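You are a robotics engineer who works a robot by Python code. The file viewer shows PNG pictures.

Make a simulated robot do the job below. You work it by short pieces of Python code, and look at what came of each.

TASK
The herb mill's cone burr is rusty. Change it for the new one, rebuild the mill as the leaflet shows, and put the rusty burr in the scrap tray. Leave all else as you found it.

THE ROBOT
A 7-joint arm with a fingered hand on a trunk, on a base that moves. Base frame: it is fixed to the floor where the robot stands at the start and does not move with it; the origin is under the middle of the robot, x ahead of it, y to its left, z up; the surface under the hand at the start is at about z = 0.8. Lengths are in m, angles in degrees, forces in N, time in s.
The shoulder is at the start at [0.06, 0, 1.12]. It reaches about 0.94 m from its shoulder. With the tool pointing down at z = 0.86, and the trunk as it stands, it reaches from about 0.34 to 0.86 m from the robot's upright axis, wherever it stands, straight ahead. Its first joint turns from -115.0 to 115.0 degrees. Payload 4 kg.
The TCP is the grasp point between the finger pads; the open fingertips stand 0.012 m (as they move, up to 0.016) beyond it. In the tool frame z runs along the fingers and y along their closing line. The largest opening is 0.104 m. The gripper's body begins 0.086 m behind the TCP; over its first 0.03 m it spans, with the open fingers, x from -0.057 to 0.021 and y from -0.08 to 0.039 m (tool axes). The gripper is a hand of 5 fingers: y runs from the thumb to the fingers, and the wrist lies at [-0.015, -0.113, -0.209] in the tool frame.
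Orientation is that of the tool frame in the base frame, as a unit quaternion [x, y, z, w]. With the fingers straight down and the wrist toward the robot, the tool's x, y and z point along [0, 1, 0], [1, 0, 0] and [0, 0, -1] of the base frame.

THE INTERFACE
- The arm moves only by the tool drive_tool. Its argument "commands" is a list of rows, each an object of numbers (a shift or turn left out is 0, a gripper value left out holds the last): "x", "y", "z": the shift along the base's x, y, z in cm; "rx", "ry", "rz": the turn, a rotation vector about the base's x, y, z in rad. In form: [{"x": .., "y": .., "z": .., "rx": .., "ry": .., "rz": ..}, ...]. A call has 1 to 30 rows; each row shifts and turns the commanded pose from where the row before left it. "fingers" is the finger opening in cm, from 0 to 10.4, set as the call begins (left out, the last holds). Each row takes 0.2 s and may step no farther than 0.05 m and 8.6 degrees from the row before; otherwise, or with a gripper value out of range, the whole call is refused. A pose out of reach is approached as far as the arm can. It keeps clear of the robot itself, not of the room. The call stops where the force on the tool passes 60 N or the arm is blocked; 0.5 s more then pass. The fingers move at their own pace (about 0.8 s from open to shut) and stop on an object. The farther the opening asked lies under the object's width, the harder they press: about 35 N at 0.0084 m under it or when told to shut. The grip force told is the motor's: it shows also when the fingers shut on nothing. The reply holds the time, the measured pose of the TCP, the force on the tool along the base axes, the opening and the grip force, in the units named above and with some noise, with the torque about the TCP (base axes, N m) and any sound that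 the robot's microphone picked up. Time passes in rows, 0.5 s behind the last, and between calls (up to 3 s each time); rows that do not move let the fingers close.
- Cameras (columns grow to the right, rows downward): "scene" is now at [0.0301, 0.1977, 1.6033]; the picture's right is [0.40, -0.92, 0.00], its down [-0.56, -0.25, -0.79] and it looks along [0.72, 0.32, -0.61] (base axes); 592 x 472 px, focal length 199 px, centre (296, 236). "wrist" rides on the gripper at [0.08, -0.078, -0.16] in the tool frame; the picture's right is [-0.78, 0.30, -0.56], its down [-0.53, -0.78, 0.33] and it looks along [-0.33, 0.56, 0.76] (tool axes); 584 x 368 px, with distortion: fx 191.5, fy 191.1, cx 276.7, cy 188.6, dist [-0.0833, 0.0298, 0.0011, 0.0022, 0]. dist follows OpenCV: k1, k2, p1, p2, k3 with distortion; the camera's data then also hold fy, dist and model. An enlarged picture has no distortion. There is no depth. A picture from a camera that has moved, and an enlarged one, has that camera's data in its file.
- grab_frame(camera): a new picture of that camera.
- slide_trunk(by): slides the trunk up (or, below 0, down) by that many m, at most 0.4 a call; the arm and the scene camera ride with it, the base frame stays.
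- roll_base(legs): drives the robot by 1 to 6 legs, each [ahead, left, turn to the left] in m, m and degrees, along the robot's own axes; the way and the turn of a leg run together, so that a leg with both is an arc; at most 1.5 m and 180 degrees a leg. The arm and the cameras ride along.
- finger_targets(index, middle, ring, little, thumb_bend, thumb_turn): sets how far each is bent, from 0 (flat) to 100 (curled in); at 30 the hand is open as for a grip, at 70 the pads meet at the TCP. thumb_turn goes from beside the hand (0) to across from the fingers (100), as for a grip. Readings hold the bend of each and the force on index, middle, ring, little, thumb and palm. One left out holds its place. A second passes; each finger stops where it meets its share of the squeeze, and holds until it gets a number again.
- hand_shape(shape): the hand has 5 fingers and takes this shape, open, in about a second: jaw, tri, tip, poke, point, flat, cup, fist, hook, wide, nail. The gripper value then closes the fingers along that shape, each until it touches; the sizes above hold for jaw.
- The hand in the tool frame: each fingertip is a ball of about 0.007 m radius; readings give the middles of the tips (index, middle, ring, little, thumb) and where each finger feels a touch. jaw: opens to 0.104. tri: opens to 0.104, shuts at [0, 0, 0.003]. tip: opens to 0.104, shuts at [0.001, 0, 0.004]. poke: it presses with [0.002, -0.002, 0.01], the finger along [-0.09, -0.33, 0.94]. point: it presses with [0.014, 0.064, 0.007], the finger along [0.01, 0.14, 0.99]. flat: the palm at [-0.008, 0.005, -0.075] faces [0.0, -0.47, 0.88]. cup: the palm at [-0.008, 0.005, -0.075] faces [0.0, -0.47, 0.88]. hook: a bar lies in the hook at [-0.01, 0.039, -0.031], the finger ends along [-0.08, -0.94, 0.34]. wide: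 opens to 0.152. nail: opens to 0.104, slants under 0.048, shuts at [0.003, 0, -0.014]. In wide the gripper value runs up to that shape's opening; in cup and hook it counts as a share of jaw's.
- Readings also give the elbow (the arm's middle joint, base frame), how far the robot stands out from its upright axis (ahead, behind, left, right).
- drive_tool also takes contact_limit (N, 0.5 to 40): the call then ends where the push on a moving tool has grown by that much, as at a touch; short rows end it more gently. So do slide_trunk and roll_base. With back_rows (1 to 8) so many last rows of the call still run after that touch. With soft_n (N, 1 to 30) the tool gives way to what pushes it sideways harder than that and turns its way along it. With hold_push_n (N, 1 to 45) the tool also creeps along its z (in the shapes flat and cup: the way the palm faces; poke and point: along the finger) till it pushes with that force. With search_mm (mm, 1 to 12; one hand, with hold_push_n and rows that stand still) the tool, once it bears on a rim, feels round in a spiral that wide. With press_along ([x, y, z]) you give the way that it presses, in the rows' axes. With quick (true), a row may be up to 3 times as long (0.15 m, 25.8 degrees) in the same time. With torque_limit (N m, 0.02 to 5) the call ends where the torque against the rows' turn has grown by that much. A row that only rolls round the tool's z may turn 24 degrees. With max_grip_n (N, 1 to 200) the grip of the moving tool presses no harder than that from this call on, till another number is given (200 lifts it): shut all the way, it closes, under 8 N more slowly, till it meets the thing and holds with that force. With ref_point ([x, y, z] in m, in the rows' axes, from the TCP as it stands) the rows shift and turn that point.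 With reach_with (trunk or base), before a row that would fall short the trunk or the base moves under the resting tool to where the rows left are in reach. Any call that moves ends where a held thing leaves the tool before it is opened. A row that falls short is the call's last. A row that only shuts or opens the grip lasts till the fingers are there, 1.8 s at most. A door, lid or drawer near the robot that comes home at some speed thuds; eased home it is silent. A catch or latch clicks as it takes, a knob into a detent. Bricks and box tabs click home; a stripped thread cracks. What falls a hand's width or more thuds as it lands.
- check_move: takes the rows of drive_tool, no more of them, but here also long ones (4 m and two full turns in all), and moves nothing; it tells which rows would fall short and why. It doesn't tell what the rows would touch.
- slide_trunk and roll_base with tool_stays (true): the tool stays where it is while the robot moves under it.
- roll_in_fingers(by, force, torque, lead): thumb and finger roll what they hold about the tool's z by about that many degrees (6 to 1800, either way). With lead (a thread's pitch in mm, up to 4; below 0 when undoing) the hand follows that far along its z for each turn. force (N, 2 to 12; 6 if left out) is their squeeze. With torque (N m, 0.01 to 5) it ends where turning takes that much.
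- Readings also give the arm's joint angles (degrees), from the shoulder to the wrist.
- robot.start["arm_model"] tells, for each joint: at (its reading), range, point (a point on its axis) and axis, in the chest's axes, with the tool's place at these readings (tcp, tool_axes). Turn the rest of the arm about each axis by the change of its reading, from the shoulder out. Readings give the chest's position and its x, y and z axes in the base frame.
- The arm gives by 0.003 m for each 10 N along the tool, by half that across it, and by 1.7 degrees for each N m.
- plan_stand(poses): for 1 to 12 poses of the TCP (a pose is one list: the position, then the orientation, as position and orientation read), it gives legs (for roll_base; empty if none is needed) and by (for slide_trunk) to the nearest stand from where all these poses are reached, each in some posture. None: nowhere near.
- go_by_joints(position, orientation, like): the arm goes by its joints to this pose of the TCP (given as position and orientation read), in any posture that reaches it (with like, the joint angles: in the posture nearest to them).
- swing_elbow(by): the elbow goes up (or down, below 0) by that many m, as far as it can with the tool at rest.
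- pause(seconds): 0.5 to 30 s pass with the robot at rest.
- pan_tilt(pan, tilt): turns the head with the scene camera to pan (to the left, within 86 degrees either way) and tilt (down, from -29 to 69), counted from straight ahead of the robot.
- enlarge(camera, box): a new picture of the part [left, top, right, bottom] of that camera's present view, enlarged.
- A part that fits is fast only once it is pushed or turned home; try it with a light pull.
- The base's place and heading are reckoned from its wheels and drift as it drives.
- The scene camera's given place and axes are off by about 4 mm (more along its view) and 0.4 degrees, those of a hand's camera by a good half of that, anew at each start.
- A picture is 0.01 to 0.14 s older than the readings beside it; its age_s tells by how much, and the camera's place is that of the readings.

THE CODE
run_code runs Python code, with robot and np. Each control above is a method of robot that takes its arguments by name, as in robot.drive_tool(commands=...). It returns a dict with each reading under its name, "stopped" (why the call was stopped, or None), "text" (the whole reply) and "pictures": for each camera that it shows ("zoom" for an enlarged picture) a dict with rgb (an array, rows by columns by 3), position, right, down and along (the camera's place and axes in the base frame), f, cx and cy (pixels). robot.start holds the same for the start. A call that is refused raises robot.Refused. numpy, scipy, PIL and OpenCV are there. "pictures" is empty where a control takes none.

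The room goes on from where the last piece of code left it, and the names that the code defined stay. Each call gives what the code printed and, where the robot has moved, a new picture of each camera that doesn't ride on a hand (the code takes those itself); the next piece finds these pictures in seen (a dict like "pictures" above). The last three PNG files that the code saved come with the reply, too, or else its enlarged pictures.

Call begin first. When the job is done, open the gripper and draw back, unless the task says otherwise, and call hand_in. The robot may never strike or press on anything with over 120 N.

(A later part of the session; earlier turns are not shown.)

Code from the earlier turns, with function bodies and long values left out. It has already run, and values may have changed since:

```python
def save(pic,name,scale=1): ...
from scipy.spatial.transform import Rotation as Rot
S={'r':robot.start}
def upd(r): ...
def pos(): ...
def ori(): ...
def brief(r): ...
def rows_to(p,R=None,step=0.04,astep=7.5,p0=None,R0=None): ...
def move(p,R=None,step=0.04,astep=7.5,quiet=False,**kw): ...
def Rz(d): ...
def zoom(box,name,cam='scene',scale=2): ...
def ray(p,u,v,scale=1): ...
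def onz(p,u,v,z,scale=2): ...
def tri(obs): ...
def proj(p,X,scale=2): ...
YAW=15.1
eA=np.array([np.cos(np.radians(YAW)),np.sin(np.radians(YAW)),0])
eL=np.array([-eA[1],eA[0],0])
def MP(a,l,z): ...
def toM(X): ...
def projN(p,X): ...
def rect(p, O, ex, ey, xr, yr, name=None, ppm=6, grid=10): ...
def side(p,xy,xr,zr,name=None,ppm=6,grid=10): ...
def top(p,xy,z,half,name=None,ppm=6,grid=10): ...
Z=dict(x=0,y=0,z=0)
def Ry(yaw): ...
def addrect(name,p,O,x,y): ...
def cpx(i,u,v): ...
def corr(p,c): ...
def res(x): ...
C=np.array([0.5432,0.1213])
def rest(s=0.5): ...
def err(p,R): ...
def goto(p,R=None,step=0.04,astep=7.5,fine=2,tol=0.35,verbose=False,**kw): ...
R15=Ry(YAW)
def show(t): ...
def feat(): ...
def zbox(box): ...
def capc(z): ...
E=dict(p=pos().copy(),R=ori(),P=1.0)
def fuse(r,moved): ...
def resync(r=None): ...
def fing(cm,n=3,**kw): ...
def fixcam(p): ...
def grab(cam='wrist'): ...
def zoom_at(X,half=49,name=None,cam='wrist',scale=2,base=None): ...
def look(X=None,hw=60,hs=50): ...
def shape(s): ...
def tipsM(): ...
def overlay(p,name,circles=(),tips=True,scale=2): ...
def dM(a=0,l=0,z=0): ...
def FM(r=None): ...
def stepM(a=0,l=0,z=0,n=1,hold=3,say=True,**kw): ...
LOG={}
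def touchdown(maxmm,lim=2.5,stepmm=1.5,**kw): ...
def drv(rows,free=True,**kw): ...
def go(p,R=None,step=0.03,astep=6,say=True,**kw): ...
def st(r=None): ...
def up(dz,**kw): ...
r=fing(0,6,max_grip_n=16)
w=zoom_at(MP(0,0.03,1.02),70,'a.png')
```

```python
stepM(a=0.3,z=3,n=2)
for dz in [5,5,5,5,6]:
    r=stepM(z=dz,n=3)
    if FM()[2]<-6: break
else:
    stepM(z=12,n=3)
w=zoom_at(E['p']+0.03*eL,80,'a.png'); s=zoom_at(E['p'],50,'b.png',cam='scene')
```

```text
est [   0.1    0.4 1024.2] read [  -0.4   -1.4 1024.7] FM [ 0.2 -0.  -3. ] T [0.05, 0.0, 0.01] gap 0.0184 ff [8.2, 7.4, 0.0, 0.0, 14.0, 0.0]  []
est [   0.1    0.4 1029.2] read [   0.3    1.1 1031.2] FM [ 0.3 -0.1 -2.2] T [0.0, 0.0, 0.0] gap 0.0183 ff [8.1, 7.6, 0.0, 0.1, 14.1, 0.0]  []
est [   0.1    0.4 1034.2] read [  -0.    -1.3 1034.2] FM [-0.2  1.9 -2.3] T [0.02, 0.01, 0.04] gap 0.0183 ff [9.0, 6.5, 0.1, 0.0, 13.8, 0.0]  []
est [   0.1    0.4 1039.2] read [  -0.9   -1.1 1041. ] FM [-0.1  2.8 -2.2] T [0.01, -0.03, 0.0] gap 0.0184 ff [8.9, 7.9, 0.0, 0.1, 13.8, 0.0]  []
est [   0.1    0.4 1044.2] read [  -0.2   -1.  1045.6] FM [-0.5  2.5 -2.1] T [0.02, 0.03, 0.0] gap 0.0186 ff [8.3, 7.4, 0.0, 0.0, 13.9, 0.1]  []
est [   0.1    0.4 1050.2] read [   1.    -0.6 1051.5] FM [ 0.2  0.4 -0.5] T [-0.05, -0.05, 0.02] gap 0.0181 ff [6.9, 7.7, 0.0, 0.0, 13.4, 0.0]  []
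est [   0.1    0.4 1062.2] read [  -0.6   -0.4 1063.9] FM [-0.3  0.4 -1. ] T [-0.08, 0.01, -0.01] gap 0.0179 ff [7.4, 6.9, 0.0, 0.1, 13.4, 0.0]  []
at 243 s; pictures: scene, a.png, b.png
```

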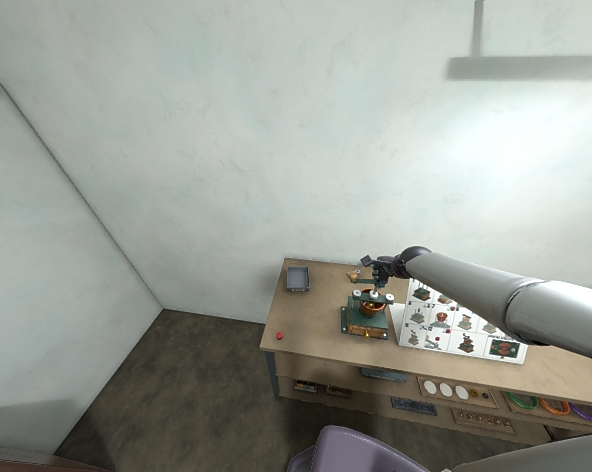

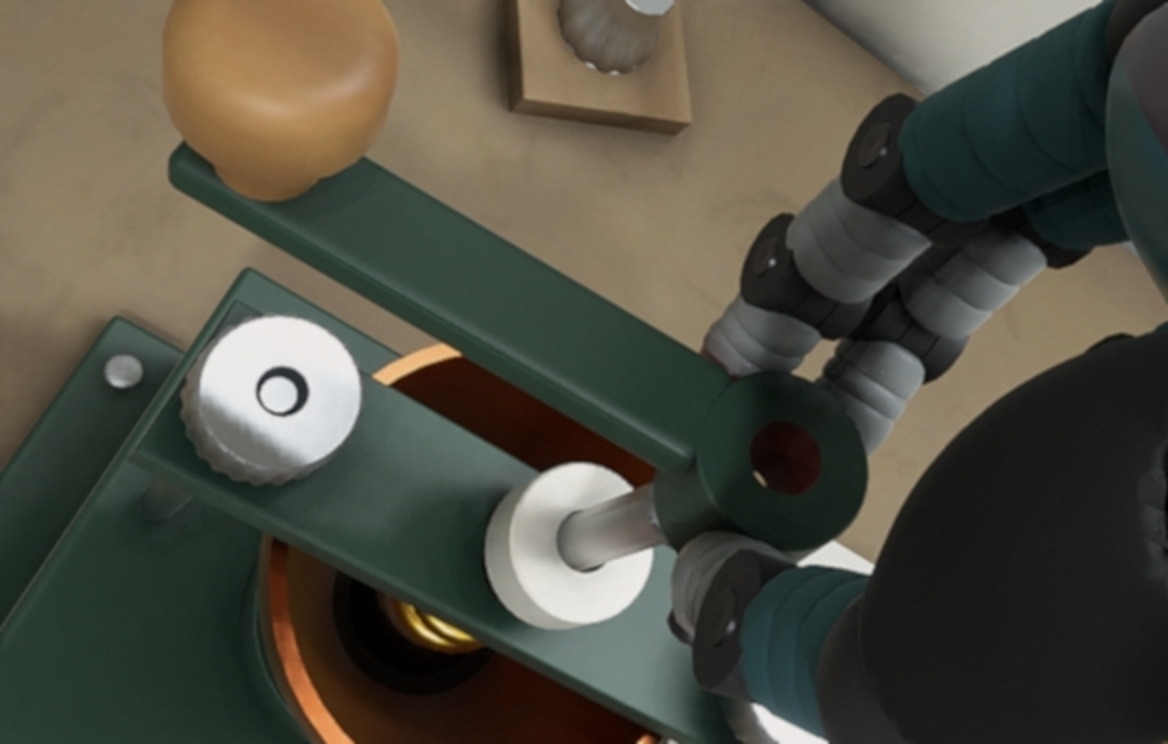

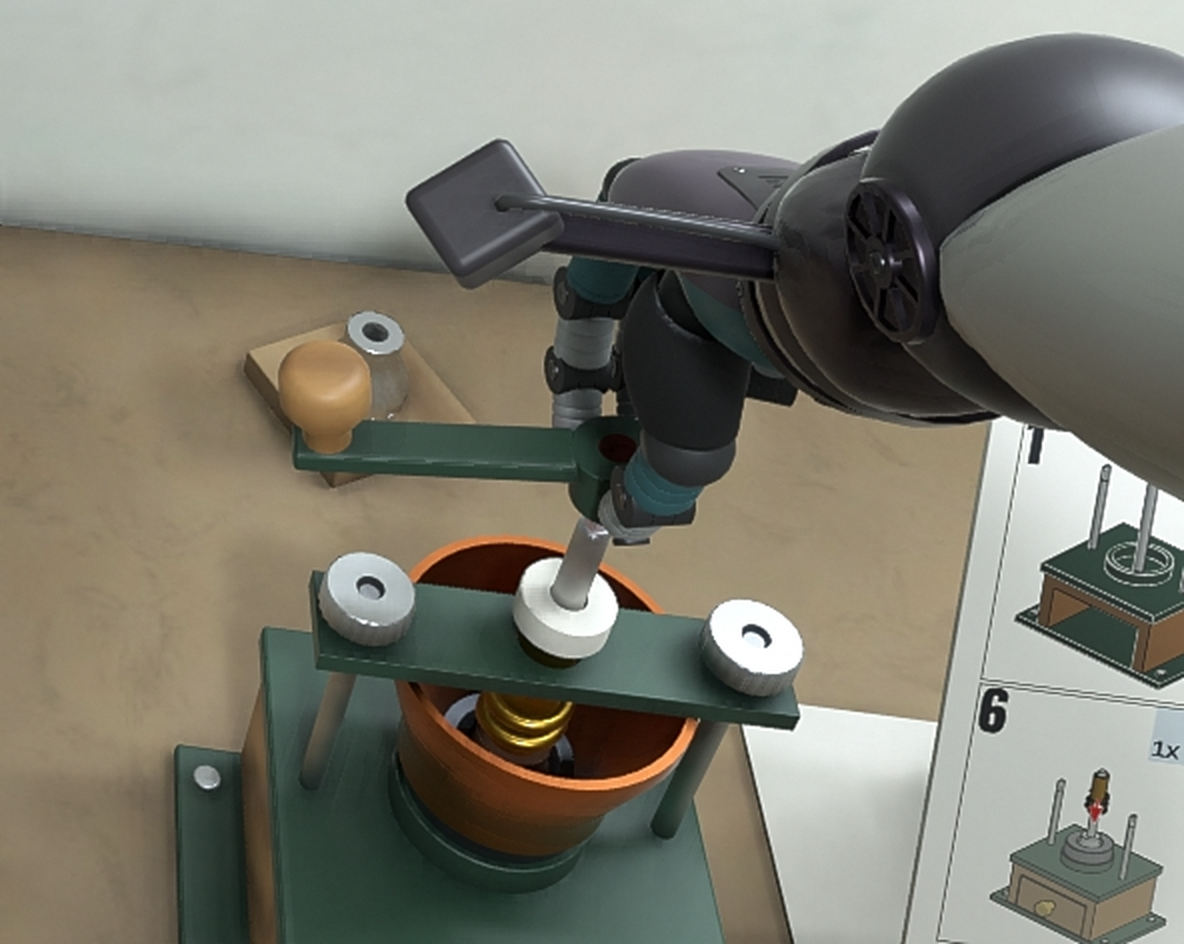

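```python
LOG['crank_take']=dict(z=1.0152,pic=w)
def RA(d): return Rot.from_rotvec(np.radians(d)*eA)
def RL(d): return Rot.from_rotvec(np.radians(d)*eL)
go(MP(0,0,1.09),step=0.015)
go(MP(0.035,0.25,1.09),step=0.02)
go(MP(0.035,0.25,0.85),RA(-6)*R15,step=0.02)
w=zoom_at(E['p']+0.03*eL,80,'c.png')
r=touchdown(42,lim=3); rest(); st()
w=zoom_at(E['p']+0.03*eL,80,'a.png'); s=zoom_at(E['p'],50,'b.png',cam='scene')
```

```text
est [  -0.1   -0.4 1090.4] read [  -0.4   -1.4 1091.4] FM [-0.1 -0.2 -0.8] T [-0.05, -0.02, -0.01] gap 0.018 gf 15.8 ff [7.8, 7.8, 0.0, 0.0, 14.4, 0.0] 
est [  34.9  249.2 1090. ] read [  34.5  247.2 1089.9] FM [ 0.1  0.1 -0.7] T [-0.06, -0.01, -0.01] gap 0.0179 gf 16.2 ff [8.0, 7.1, 0.0, 0.0, 14.1, 0.0] 
est [ 34.6 249.9 850.2] read [ 33.8 249.5 850.6] FM [ 0.  -0.  -0.9] T [-0.02, -0.02, 0.0] gap 0.0188 gf 16.0 ff [8.8, 6.8, 0.0, 0.0, 14.7, 0.0] 
est [ 34.6 249.9 817.8] read [ 34.8 250.5 817.8] FM [1.2 0.8 0.2] T [0.01, -0.03, 0.01] gap 0.0164 gf 15.9 ff [9.2, 5.8, 0.1, 0.1, 14.0, 0.1] ['stopped in row 25: the force on the tool changed by as much as was asked; the commanded pose now lies on the r']
est [ 34.6 249.9 817.8] read [ 34.8 250.5 817.8] FM [0.  0.7 0.5] T [0.0, 0.0, -0.01] gap 0.0164 gf 16.3 ff [9.3, 5.6, 0.0, 0.0, 13.9, 0.0]
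at 258 s; pictures: scene, c.png, a.png, b.png
```

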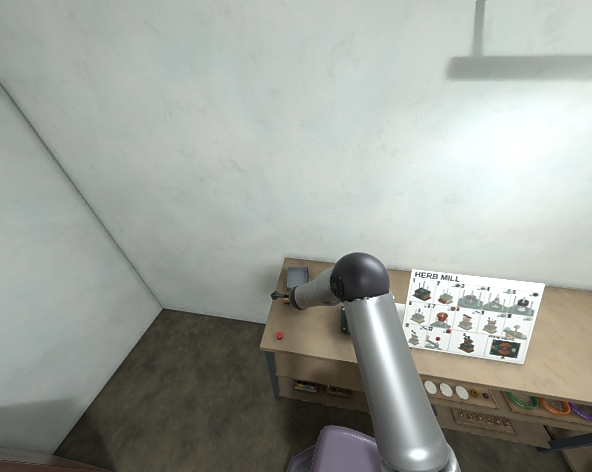

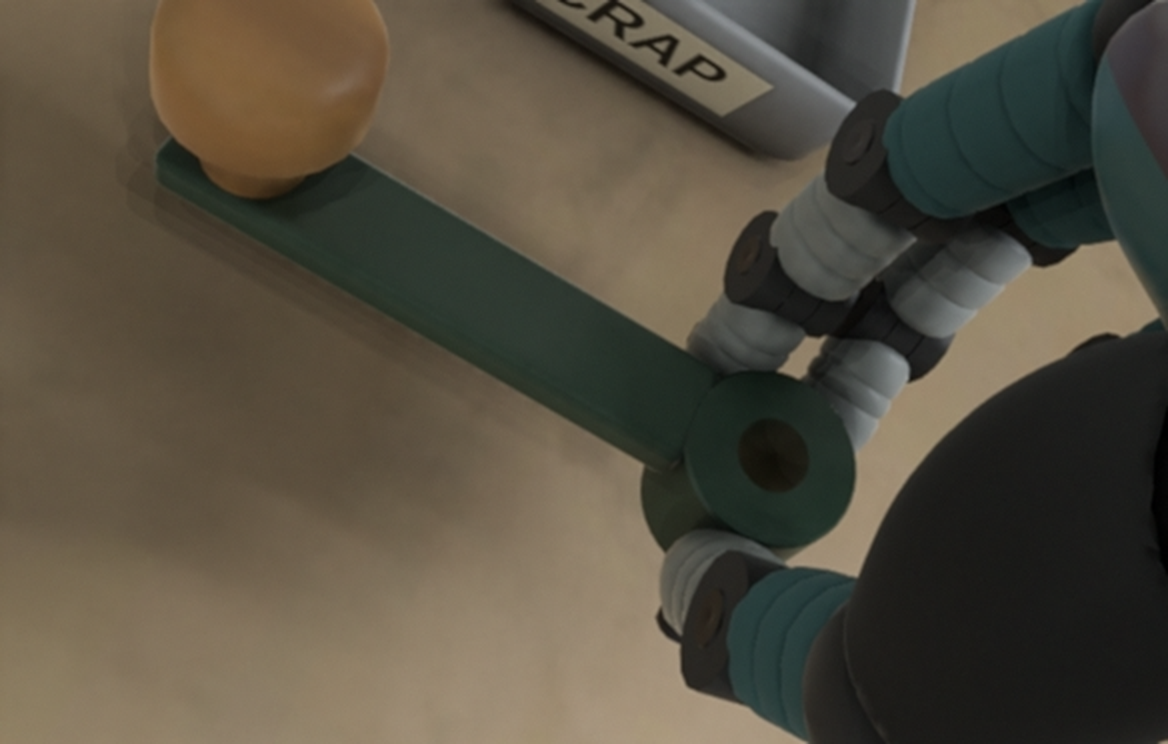

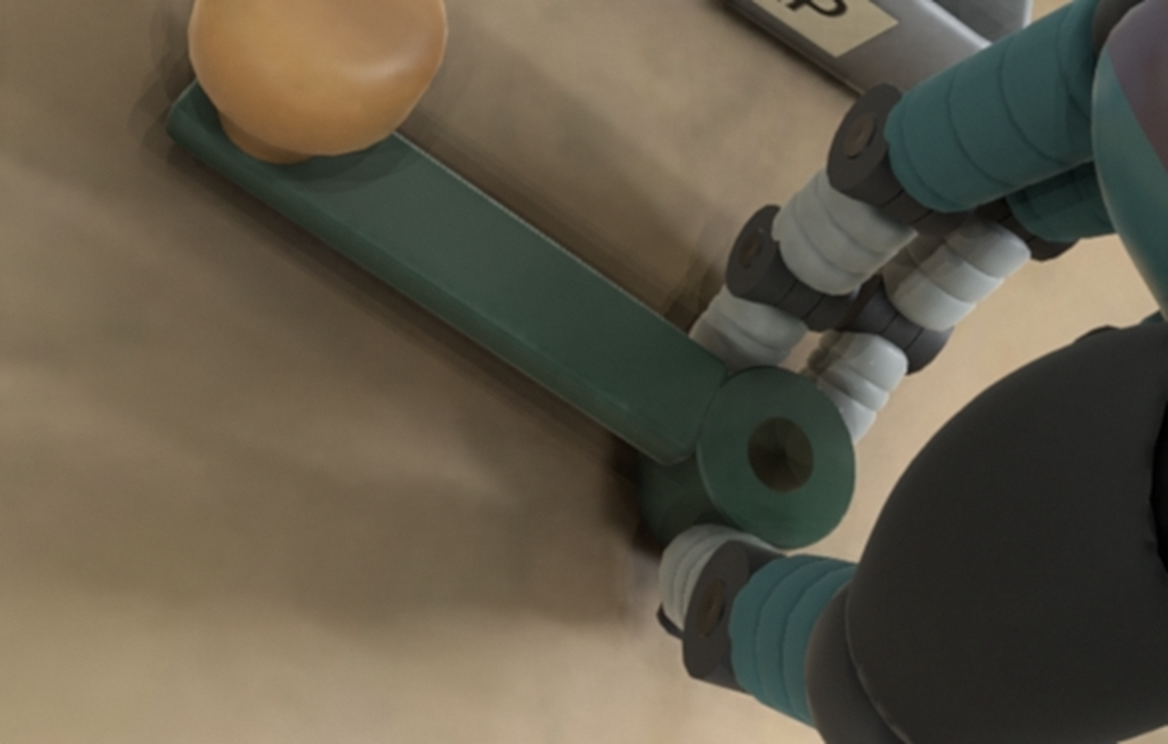

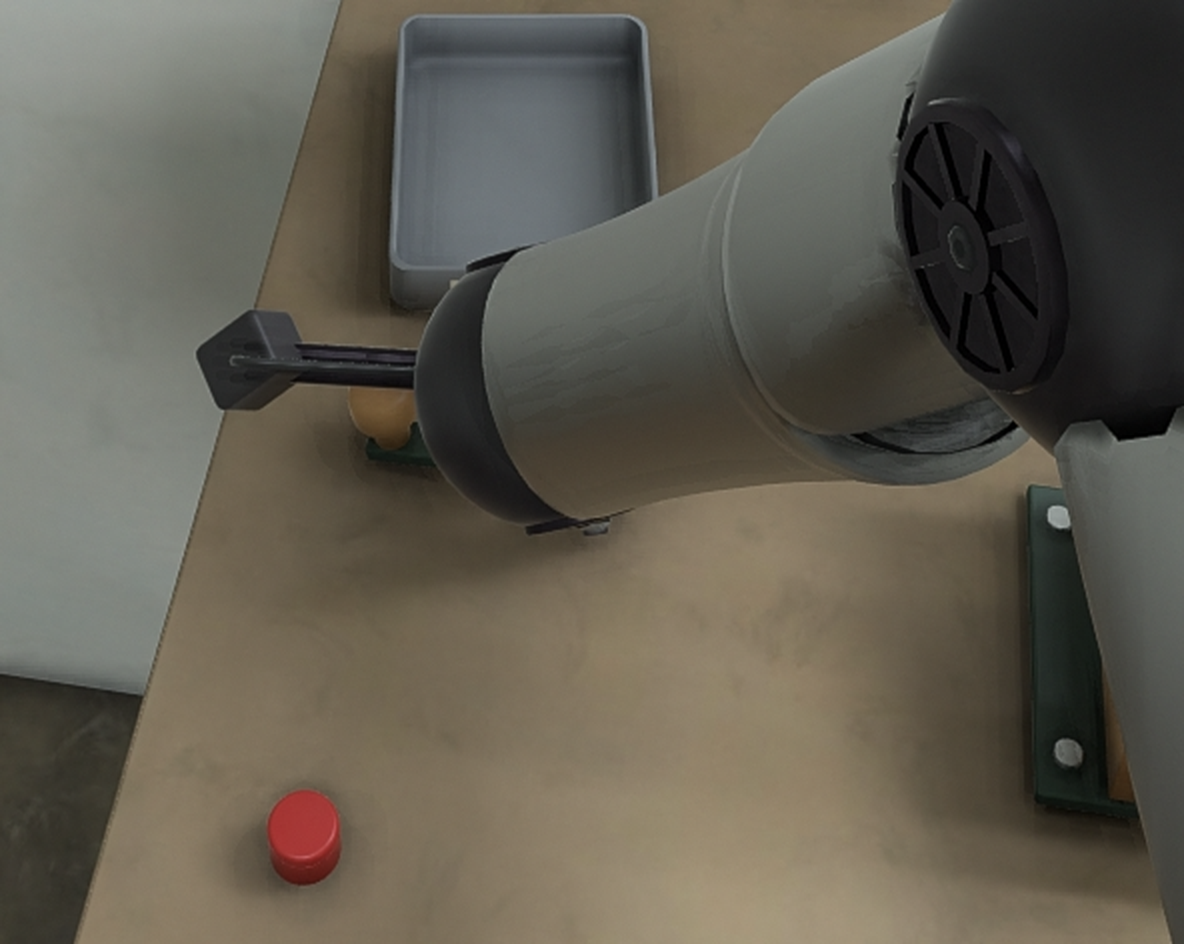

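```python
LOG['crank_park']=(E['p'].copy(),E['R'])
fing(4.2,4); st()
up(0.012,step=0.006); up(0.05,step=0.02)
w=zoom_at(LOG['crank_park'][0]+0.03*eL,80,'c.png')
go(MP(0.035,0.25,1.08),R15); go(MP(0,0,1.08))
fing(4.6,2)
go(MP(0,0,1.045))
go(MP(0,0,0.9995),step=0.006,contact_limit=4)
r=fing(0,6,max_grip_n=12); st(); print(r['fingertips'],r.get('touch'))
w=zoom_at(E['p'],60,'b.png')
for dz in [2,4,6,8,8,8,8]:
    r=stepM(z=dz,n=2)
    if FM()[2]<-6: break
else: stepM(z=15,n=3)
w=zoom_at(E['p'],60,'a.png')
```

```text
est [ 34.6 249.9 817.8] read [ 34.8 250.3 817.6] FM [0.1 0.3 0.2] T [0.0, -0.02, 0.02] gap 0.0413 gf 0.0 ff [0.1, 0.1, 0.2, 0.1, 0.0, 0.1] 
est [ 34.8 250.5 829.8] read [ 35.  251.4 829.8] FM [ 0.1  0.  -0.1] T [0.0, 0.0, -0.02] gap 0.0413 gf 0.0 ff [0.0, 0.0, 0.0, 0.0, 0.0, 0.1] 
est [ 34.8 250.5 879.5] read [ 34.8 250.6 878.9] FM [-0.2 -0.2  0.3] T [0.04, -0.01, 0.04] gap 0.0413 gf 0.1 ff [0.1, 0.0, 0.1, 0.0, 0.0, 0.1] 
est [  35.   249.9 1079.9] read [  35.1  249.6 1079.5] FM [-0.3 -0.4  0.2] T [0.03, -0.01, 0.02] gap 0.0413 gf 0.0 ff [0.0, 0.0, 0.0, 0.0, 0.0, 0.1] 
est [   0.5    0.2 1080.1] read [   1.7    0.6 1080.4] FM [-0.1 -0.2  0.1] T [0.01, -0.02, -0.03] gap 0.0413 gf 0.1 ff [0.0, 0.0, 0.0, 0.0, 0.0, 0.0] 
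est [   0.     0.  1044.4] read [   0.1    0.2 1042.5] FM [0.4 0.2 0.1] T [0.0, 0.01, 0.01] gap 0.0449 gf 0.0 ff [0.0, 0.1, 0.0, 0.1, 0.1, 0.1] 
est [ -0.2   0.1 999.3] read [ -0.9   0.4 998.8] FM [-0.1  0.  -0.1] T [0.02, 0.02, -0.01] gap 0.0449 gf 0.0 ff [0.1, 0.0, 0.1, 0.0, 0.0, 0.0] 
est [ -0.2   0.1 999.3] read [ -0.5  -0.6 999.5] FM [ 1.9 -0.  -0.1] T [0.0, -0.02, -0.02] gap 0.0181 gf 12.3 ff [7.3, 7.3, 0.1, 0.1, 10.1, 0.0] 
[[0.009, 0.0154, 0.0042], [-0.0071, 0.0163, 0.0046], [-0.0252, -0.0062, -0.0651], [-0.0358, -0.0072, -0.0698], [0.0004, -0.0194, 0.003]] [[0.0073, 0.011, 0.0039], [-0.0068, 0.0117, 0.0046], None, None, [-0.0017, -0.014, 0.0031]]
est [  -0.2    0.1 1001.3] read [  -0.8   -1.  1000.7] FM [ 4.3  0.8 -0.8] T [0.02, -0.03, 0.03] gap 0.0181 ff [7.4, 7.6, 0.0, 0.0, 9.5, 0.1]  []
est [  -0.2    0.1 1005.3] read [  -1.7   -0.6 1004.7] FM [ 2.4  0.2 -0.9] T [0.04, -0.05, 0.01] gap 0.0181 ff [6.7, 7.0, 0.0, 0.1, 9.9, 0.0]  []
est [  -0.2    0.1 1011.3] read [   1.1   -0.1 1009.5] FM [ 2.2  0.7 -0.1] T [0.04, -0.05, 0.02] gap 0.0182 ff [6.5, 6.3, 0.0, 0.0, 9.7, 0.1]  []
est [  -0.2    0.1 1019.3] read [  -1.1   -0.1 1019.4] FM [ 1.3  0.5 -0.5] T [-0.01, 0.03, 0.0] gap 0.0184 ff [4.4, 5.1, 0.1, 0.0, 7.6, 0.0]  []
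est [  -0.2    0.1 1027.3] read [   0.     0.  1026.6] FM [ 1.6  0.6 -0.2] T [0.01, 0.01, -0.03] gap 0.0181 ff [5.0, 6.1, 0.0, 0.0, 8.7, 0.0]  []
est [  -0.2    0.1 1035.3] read [  -0.2    0.1 1034.7] FM [ 2.5  0.4 -0.9] T [0.02, -0.04, 0.01] gap 0.0188 ff [6.6, 6.8, 0.1, 0.0, 9.7, 0.0]  []
est [  -0.2    0.1 1043.3] read [  -1.    -0.2 1042.9] FM [ 1.4  0.  -0.7] T [0.0, -0.02, 0.03] gap 0.0188 ff [4.3, 5.3, 0.1, 0.0, 7.2, 0.0]  []
est [  -0.2    0.1 1058.3] read [   0.5    0.5 1058.6] FM [-0.1  0.1 -0.3] T [0.0, 0.0, 0.02] gap 0.0187 ff [4.1, 5.2, 0.1, 0.0, 8.0, 0.0]  []
at 284 s; pictures: scene, c.png, b.png, a.png
```

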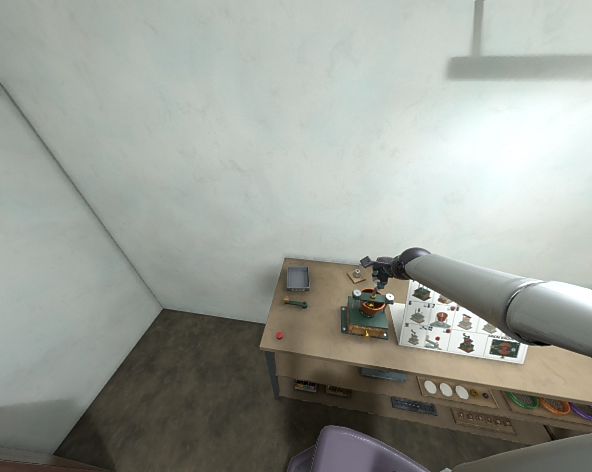

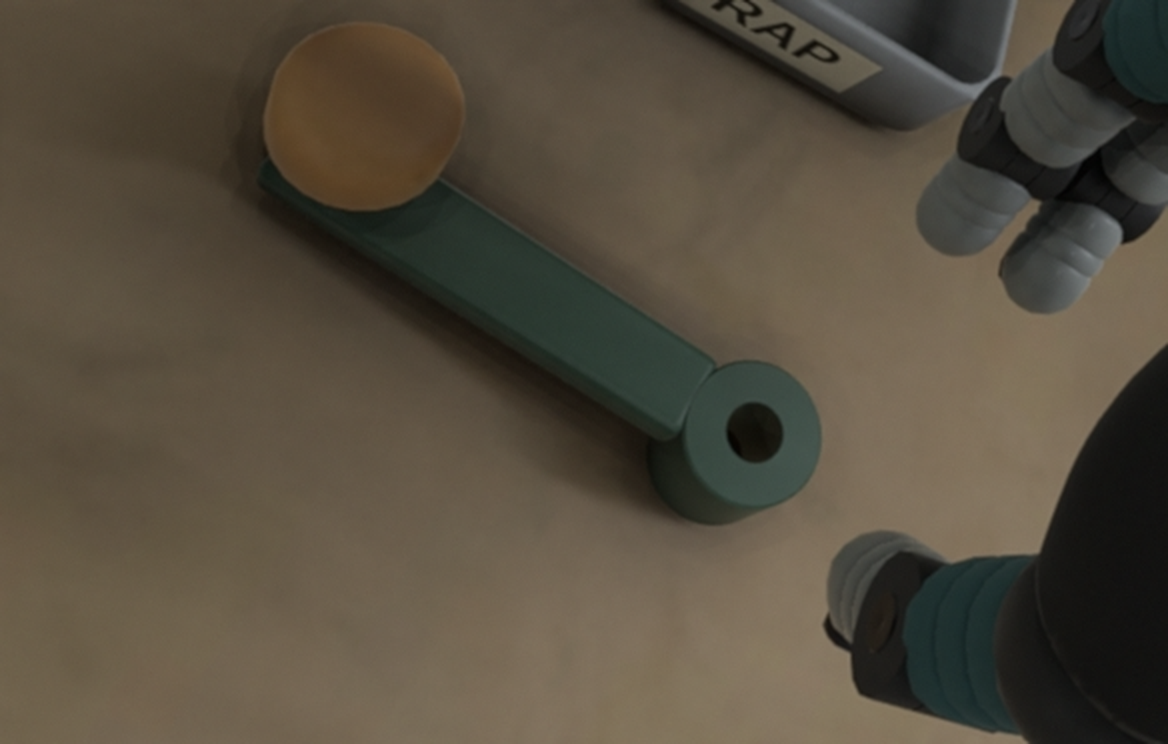

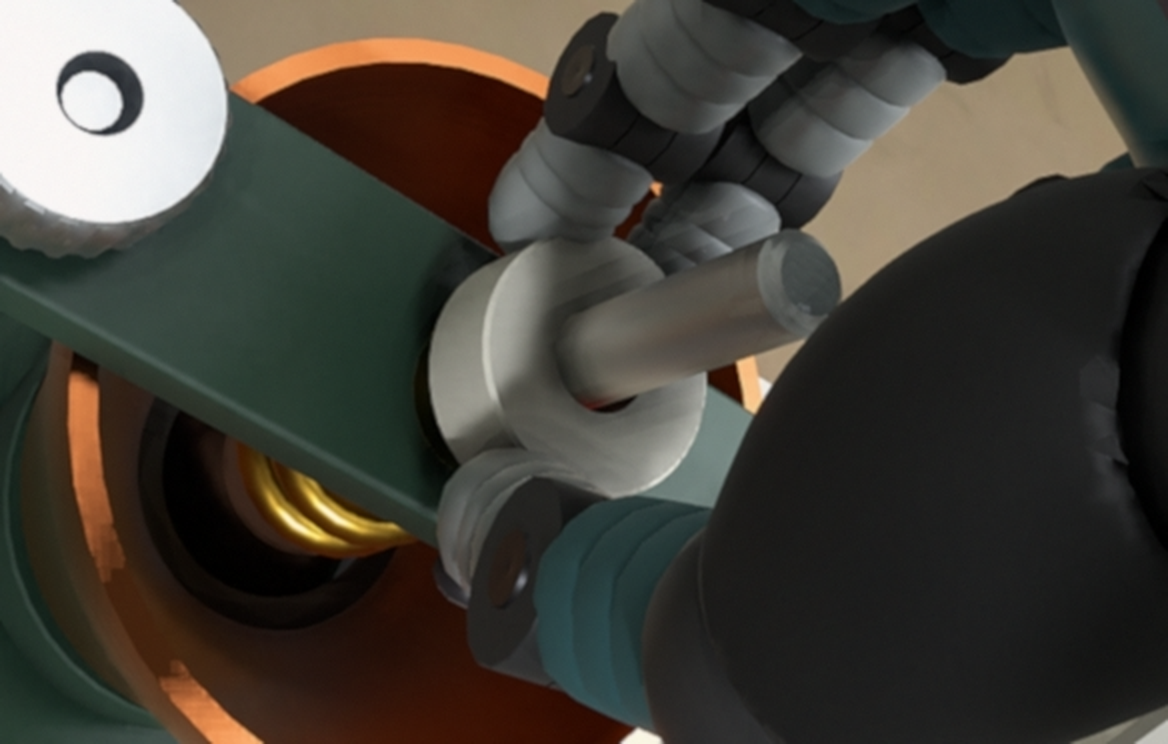

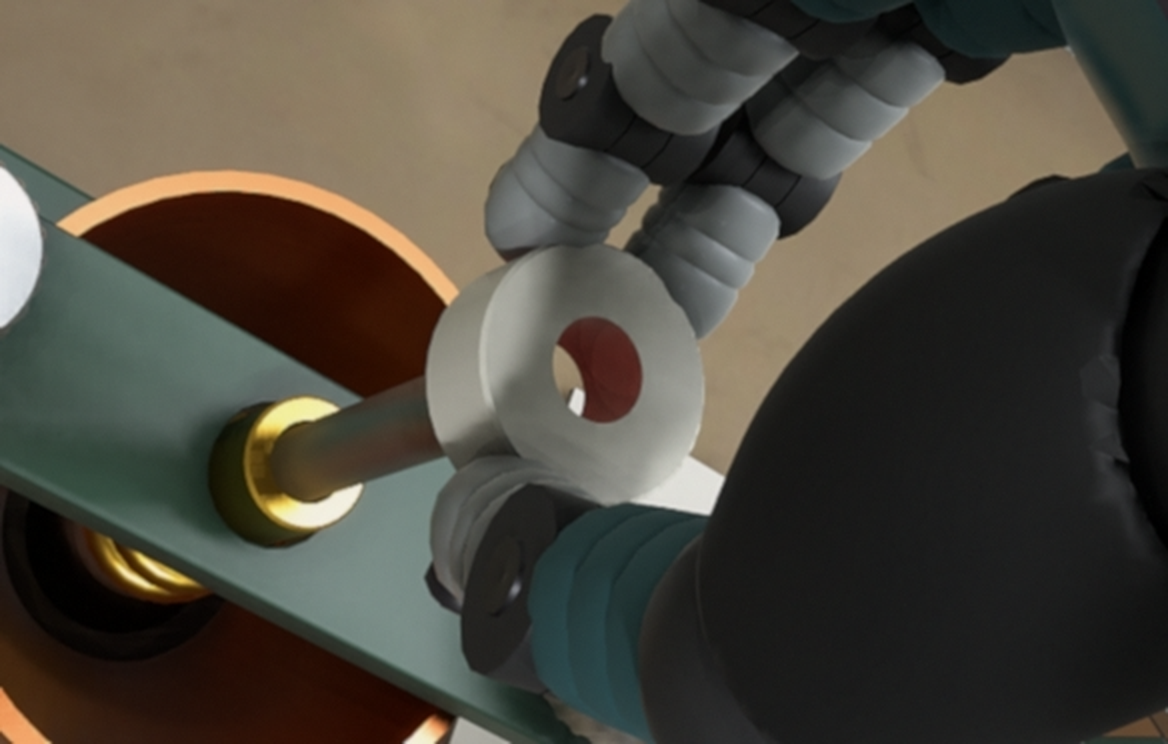

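```python
LOG['spacer_take']=dict(z=0.9993,pic=w)
go(MP(0,0,1.075),say=False)
go(MP(-0.112,0.275,1.075))
go(MP(-0.112,0.275,0.83))
r=touchdown(27,lim=2.5); rest(); st()
LOG['spacer_park']=E['p'].copy()
w=zoom_at(E['p'],60,'c.png')
fing(4.2,4); up(0.012,step=0.006,say=False); up(0.05,step=0.02)
w=zoom_at(LOG['spacer_park'],60,'b.png')
go(MP(-0.112,0.275,1.08),say=False)
shape('tip'); fing(4.4,2)
go(MP(0,0.057,1.08))
w=zoom_at(MP(0,0.057,0.992),49)
top(w,MP(0,0.057,0),0.992,20,'a.png',ppm=20,grid=5);
```

```text
est [-112.2  275.3 1075.1] read [-112.8  275.9 1075.2] FM [-0.   0.2  0.1] T [-0.01, 0.0, 0.0] gap 0.0184 gf 8.7 ff [3.9, 4.3, 0.1, 0.1, 7.7, 0.0] 
est [-112.3  274.9  830.6] read [-113.1  274.6  832. ] FM [-0.2  0.2 -0.5] T [0.0, 0.01, -0.03] gap 0.0181 gf 8.6 ff [4.0, 4.2, 0.1, 0.0, 7.5, 0.0] 
est [-112.3  274.9  812.7] read [-112.6  273.6  812.7] FM [0.  0.  0.4] T [-0.02, -0.01, -0.03] gap 0.0187 gf 10.4 ff [5.4, 6.5, 0.1, 0.1, 9.7, 0.0] ['stopped in row 15: the force on the tool changed by as much as was asked; the commanded pose now lies on the r']
est [-112.3  274.9  812.7] read [-112.7  273.4  812.8] FM [-0.   0.1  0.1] T [-0.01, -0.01, 0.04] gap 0.0184 gf 9.0 ff [4.5, 5.2, 0.0, 0.0, 7.9, 0.1] 
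est [-112.9  274.8  873.7] read [-112.6  275.5  873.5] FM [-0.4 -0.4 -0.1] T [0.0, -0.01, -0.02] gap 0.0424 gf 0.0 ff [0.0, 0.0, 0.1, 0.0, 0.1, 0.1] 
est [   0.6   56.6 1079.2] read [   1.9   55.6 1077.5] FM [-0.  -0.1  0. ] T [-0.02, 0.01, 0.03] gap 0.043 gf 0.1 ff [0.0, 0.1, 0.0, 0.1, 0.0, 0.0]
at 307 s; pictures: scene, c.png, b.png, a.png
```

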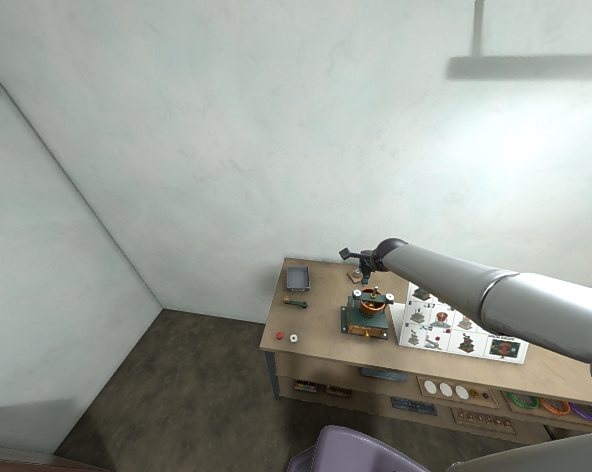

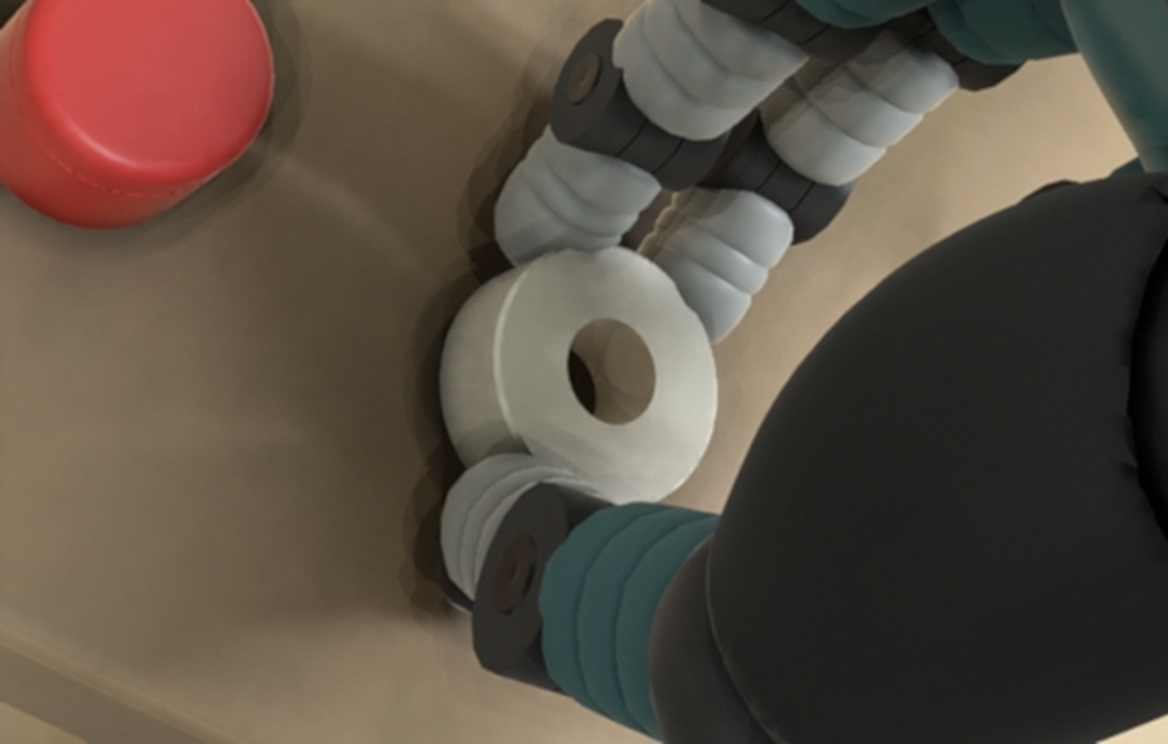

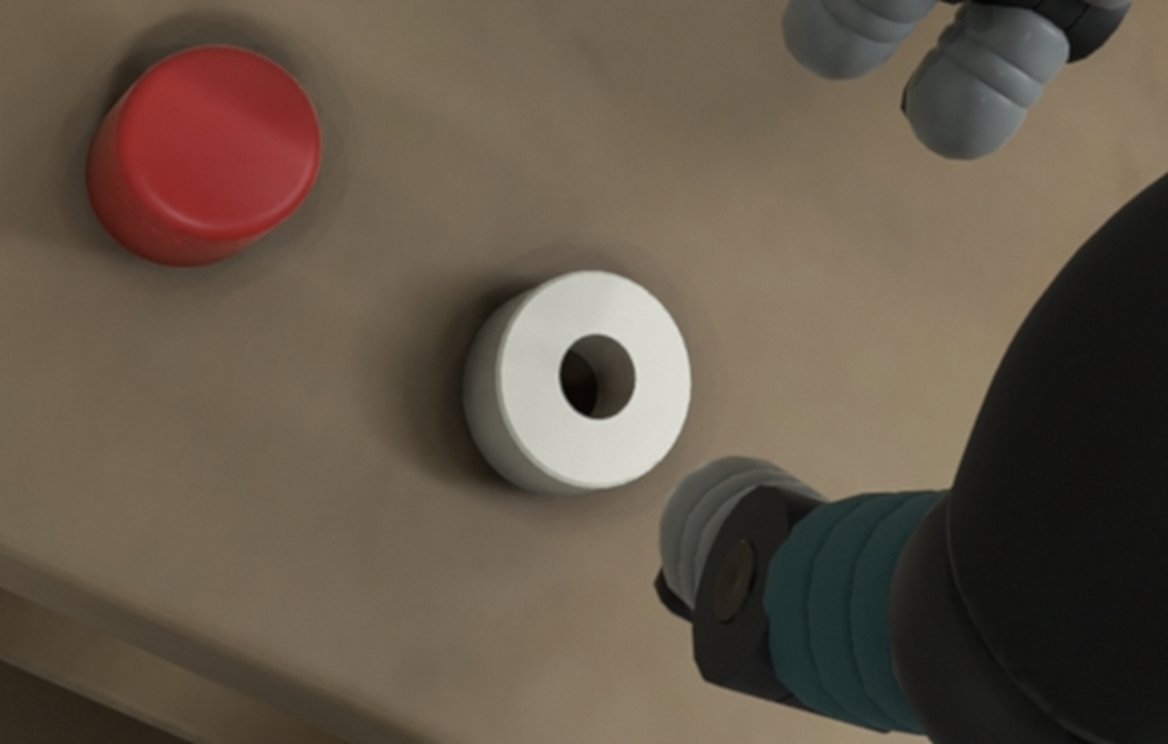

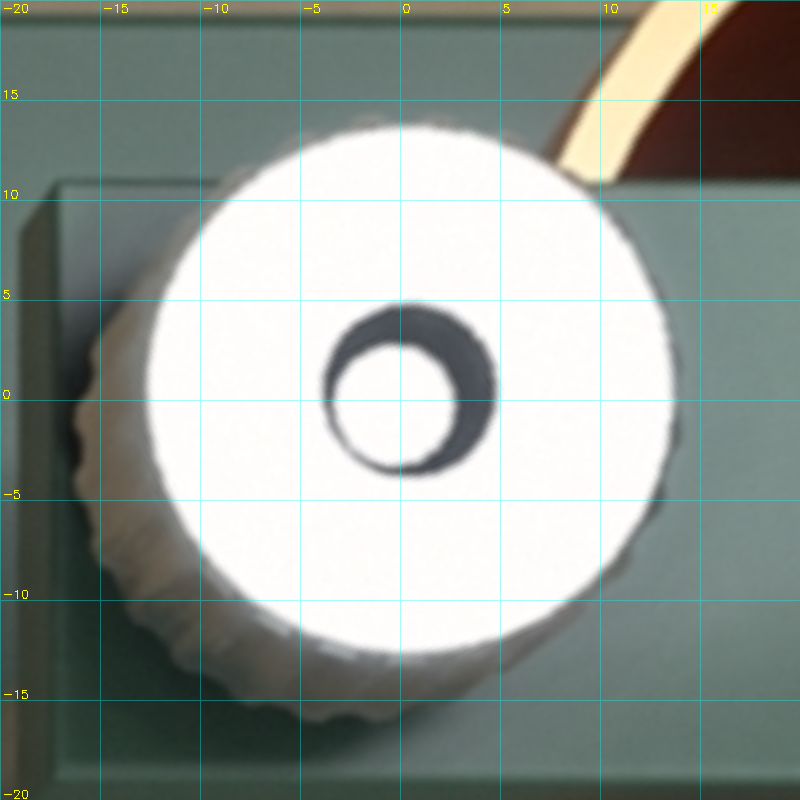

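```python
def Rx_tool(d): return Rot.from_euler('x',d,degrees=True)
def Ry_tool(d): return Rot.from_euler('y',d,degrees=True)
Rv=Ry(YAW-60)*Rx_tool(-35)
print(Rv.as_matrix().T)
pv=MP(-0.10,0.11,0.895)
print('cam',toM(pv+Rv.apply([0.08,-0.078,-0.16])),'wrist',pv+Rv.apply([-0.015,-0.113,-0.209]))
rows=rows_to(MP(-0.10,0.13,1.08),Rv,p0=E['p'],R0=E['R'])+rows_to(pv,Rv,p0=MP(-0.10,0.13,1.08),R0=Rv)
print(robot.check_move(commands=rows)['text'])
Rv2=Ry(YAW-85)*Rx_tool(-35); pv2=MP(-0.09,0.15,0.895)
print('cam',toM(pv2+Rv2.apply([0.08,-0.078,-0.16])),'wrist',pv2+Rv2.apply([-0.015,-0.113,-0.209]))
rows=rows_to(MP(-0.09,0.15,1.08),Rv2,p0=E['p'],R0=E['R'])+rows_to(pv2,Rv2,p0=MP(-0.09,0.15,1.08),R0=Rv2)
print(robot.check_move(commands=rows)['text'])
```

```text
[[ 0.7059  0.7083  0.    ]
 [ 0.5802 -0.5782  0.5736]
 [ 0.4063 -0.4049 -0.8192]]
cam [-0.1086  0.2848  0.9813] wrist [0.2569 0.3408 1.0014]
every row is in reach
fingertips at the last pose, as now bent (base frame): [[0.436, 0.183, 0.91], [0.389, 0.216, 0.932], [0.373, 0.21, 0.937], [0.361, 0.205, 0.942], [0.401, 0.218, 0.877]]
cam [-0.0239  0.312   0.9813] wrist [0.3301 0.437  1.0014]
every row is in reach
fingertips at the last pose, as now bent (base frame): [[0.426, 0.218, 0.91], [0.398, 0.268, 0.933], [0.38, 0.269, 0.938], [0.367, 0.27, 0.942], [0.409, 0.264, 0.877]]
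at 307 s; pictures: scene
```

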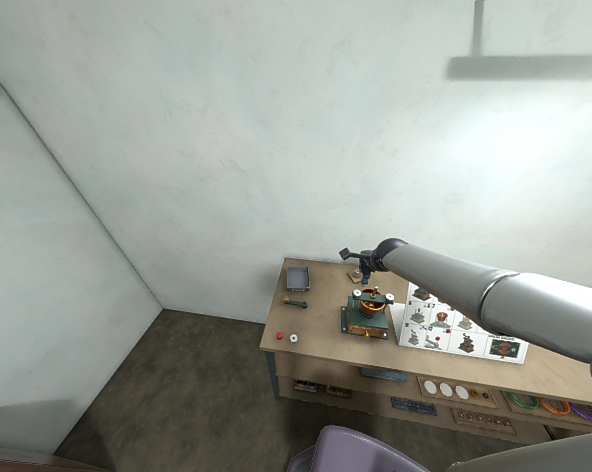

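```python
pv=MP(-0.115,0.135,0.895)
go(MP(-0.115,0.135,1.08),Rv); go(pv)
rest()
zS=zoom_at(MP(0,0,0.96),60,'b.png')
side(zS,C,(-70,70),(870,1045),'a.png',ppm=7)
side(zS,MP(0,0.057,0),(-30,30),(950,1005),'c.png',ppm=16,grid=5)
print(toM(zS['position']))
```

```text
est [-115.1  135.  1080.3] read [-115.2  134.9 1081.1] FM [-0.2  0.   0.2] T [0.02, 0.04, 0.0] gap 0.0428 gf 0.1 ff [0.1, 0.1, 0.0, 0.1, 0.0, 0.0] 
est [-115.3  134.4  894.7] read [-116.2  132.9  894. ] FM [ 0.3 -0.  -0.2] T [0.03, -0.03, -0.01] gap 0.0428 gf 0.0 ff [0.0, 0.0, 0.1, 0.1, 0.0, 0.0] 
[-0.1248  0.3095  0.9812]
at 313 s; pictures: scene, b.png, a.png, c.png
```

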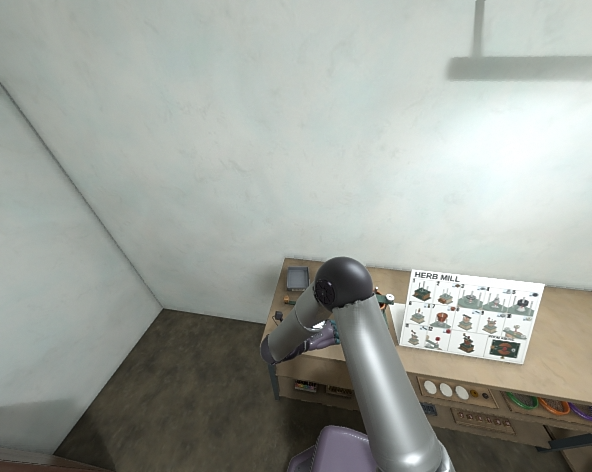

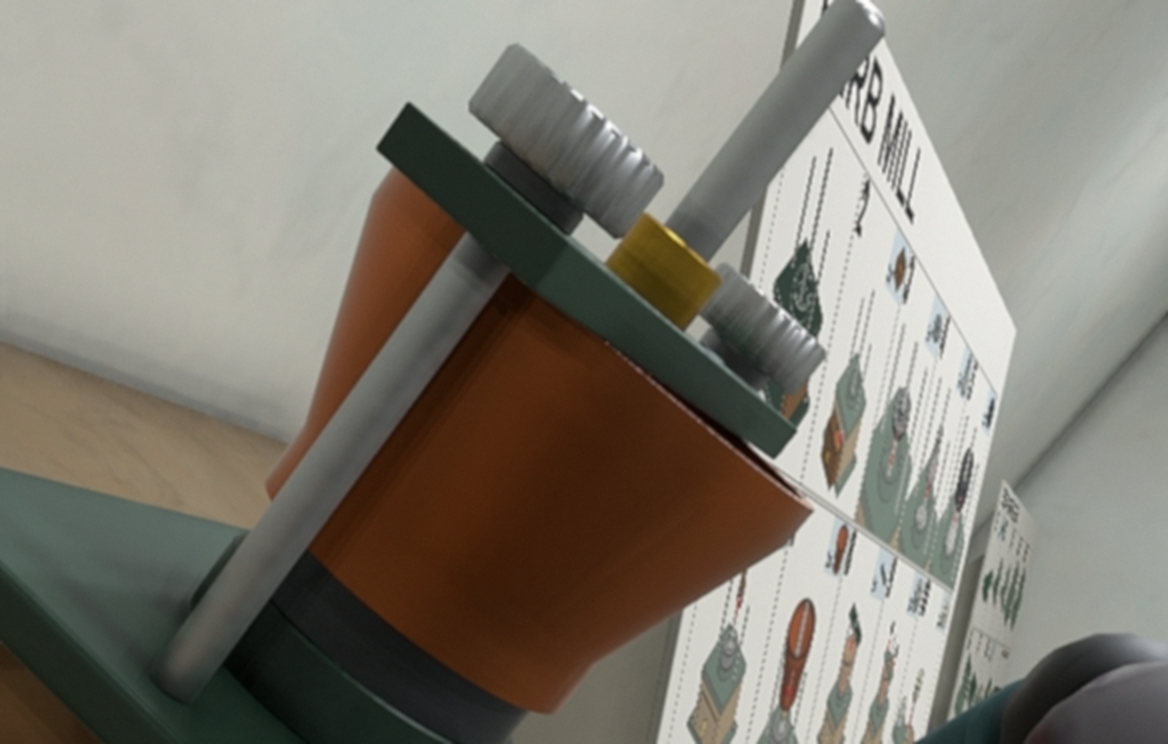

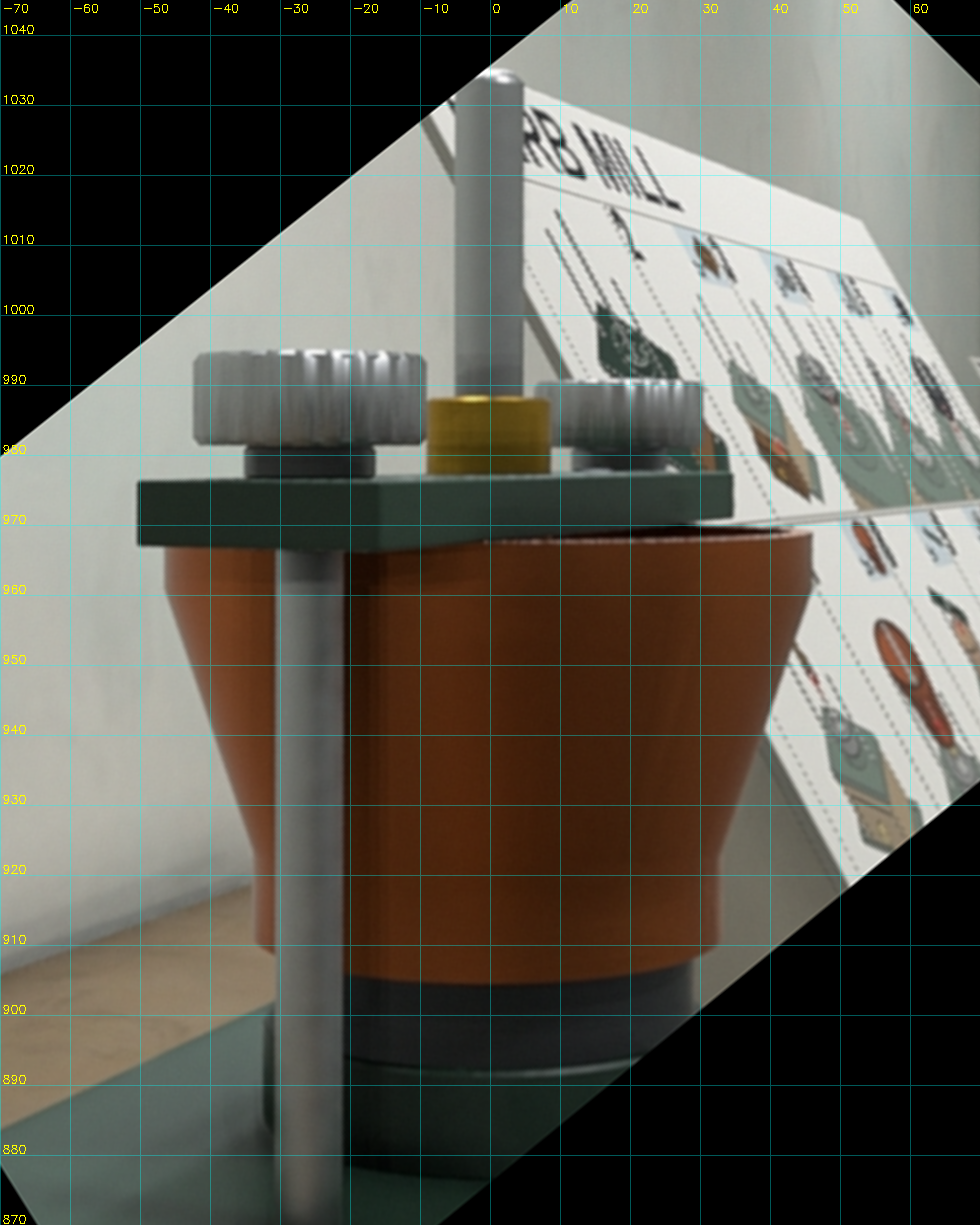

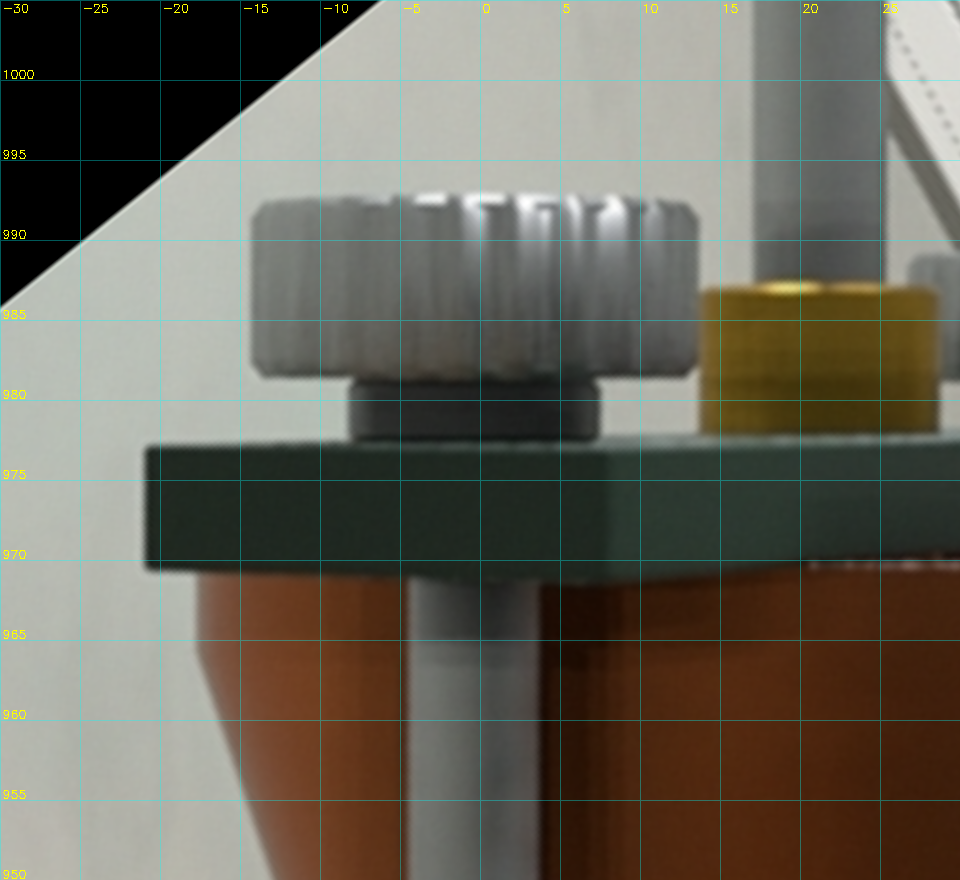

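```python
LOG['side0']=zS
go(MP(-0.115,0.135,1.09),say=False); go(MP(0,-0.057,1.09),R15)
w=zoom_at(MP(0,-0.057,0.9925),49)
top(w,MP(0,-0.057,0),0.9925,20,'a.png',ppm=20,grid=5);
r=upd(robot.pan_tilt(pan=-35,tilt=35)); p=grab('scene'); save(p,'b.png',2)
r=upd(robot.pan_tilt(pan=12,tilt=45))
```

```text
(estimate off by [-1.9  2.8  3. ] )
est [   0.2  -58.5 1088.5] read [   0.3  -59.3 1087.6] FM [-0.1  0.1 -0.1] T [0.0, 0.0, -0.01] gap 0.0428 gf 0.2 ff [0.0, 0.0, 0.0, 0.0, 0.0, 0.0]
at 323 s; pictures: scene, a.png, b.png
```

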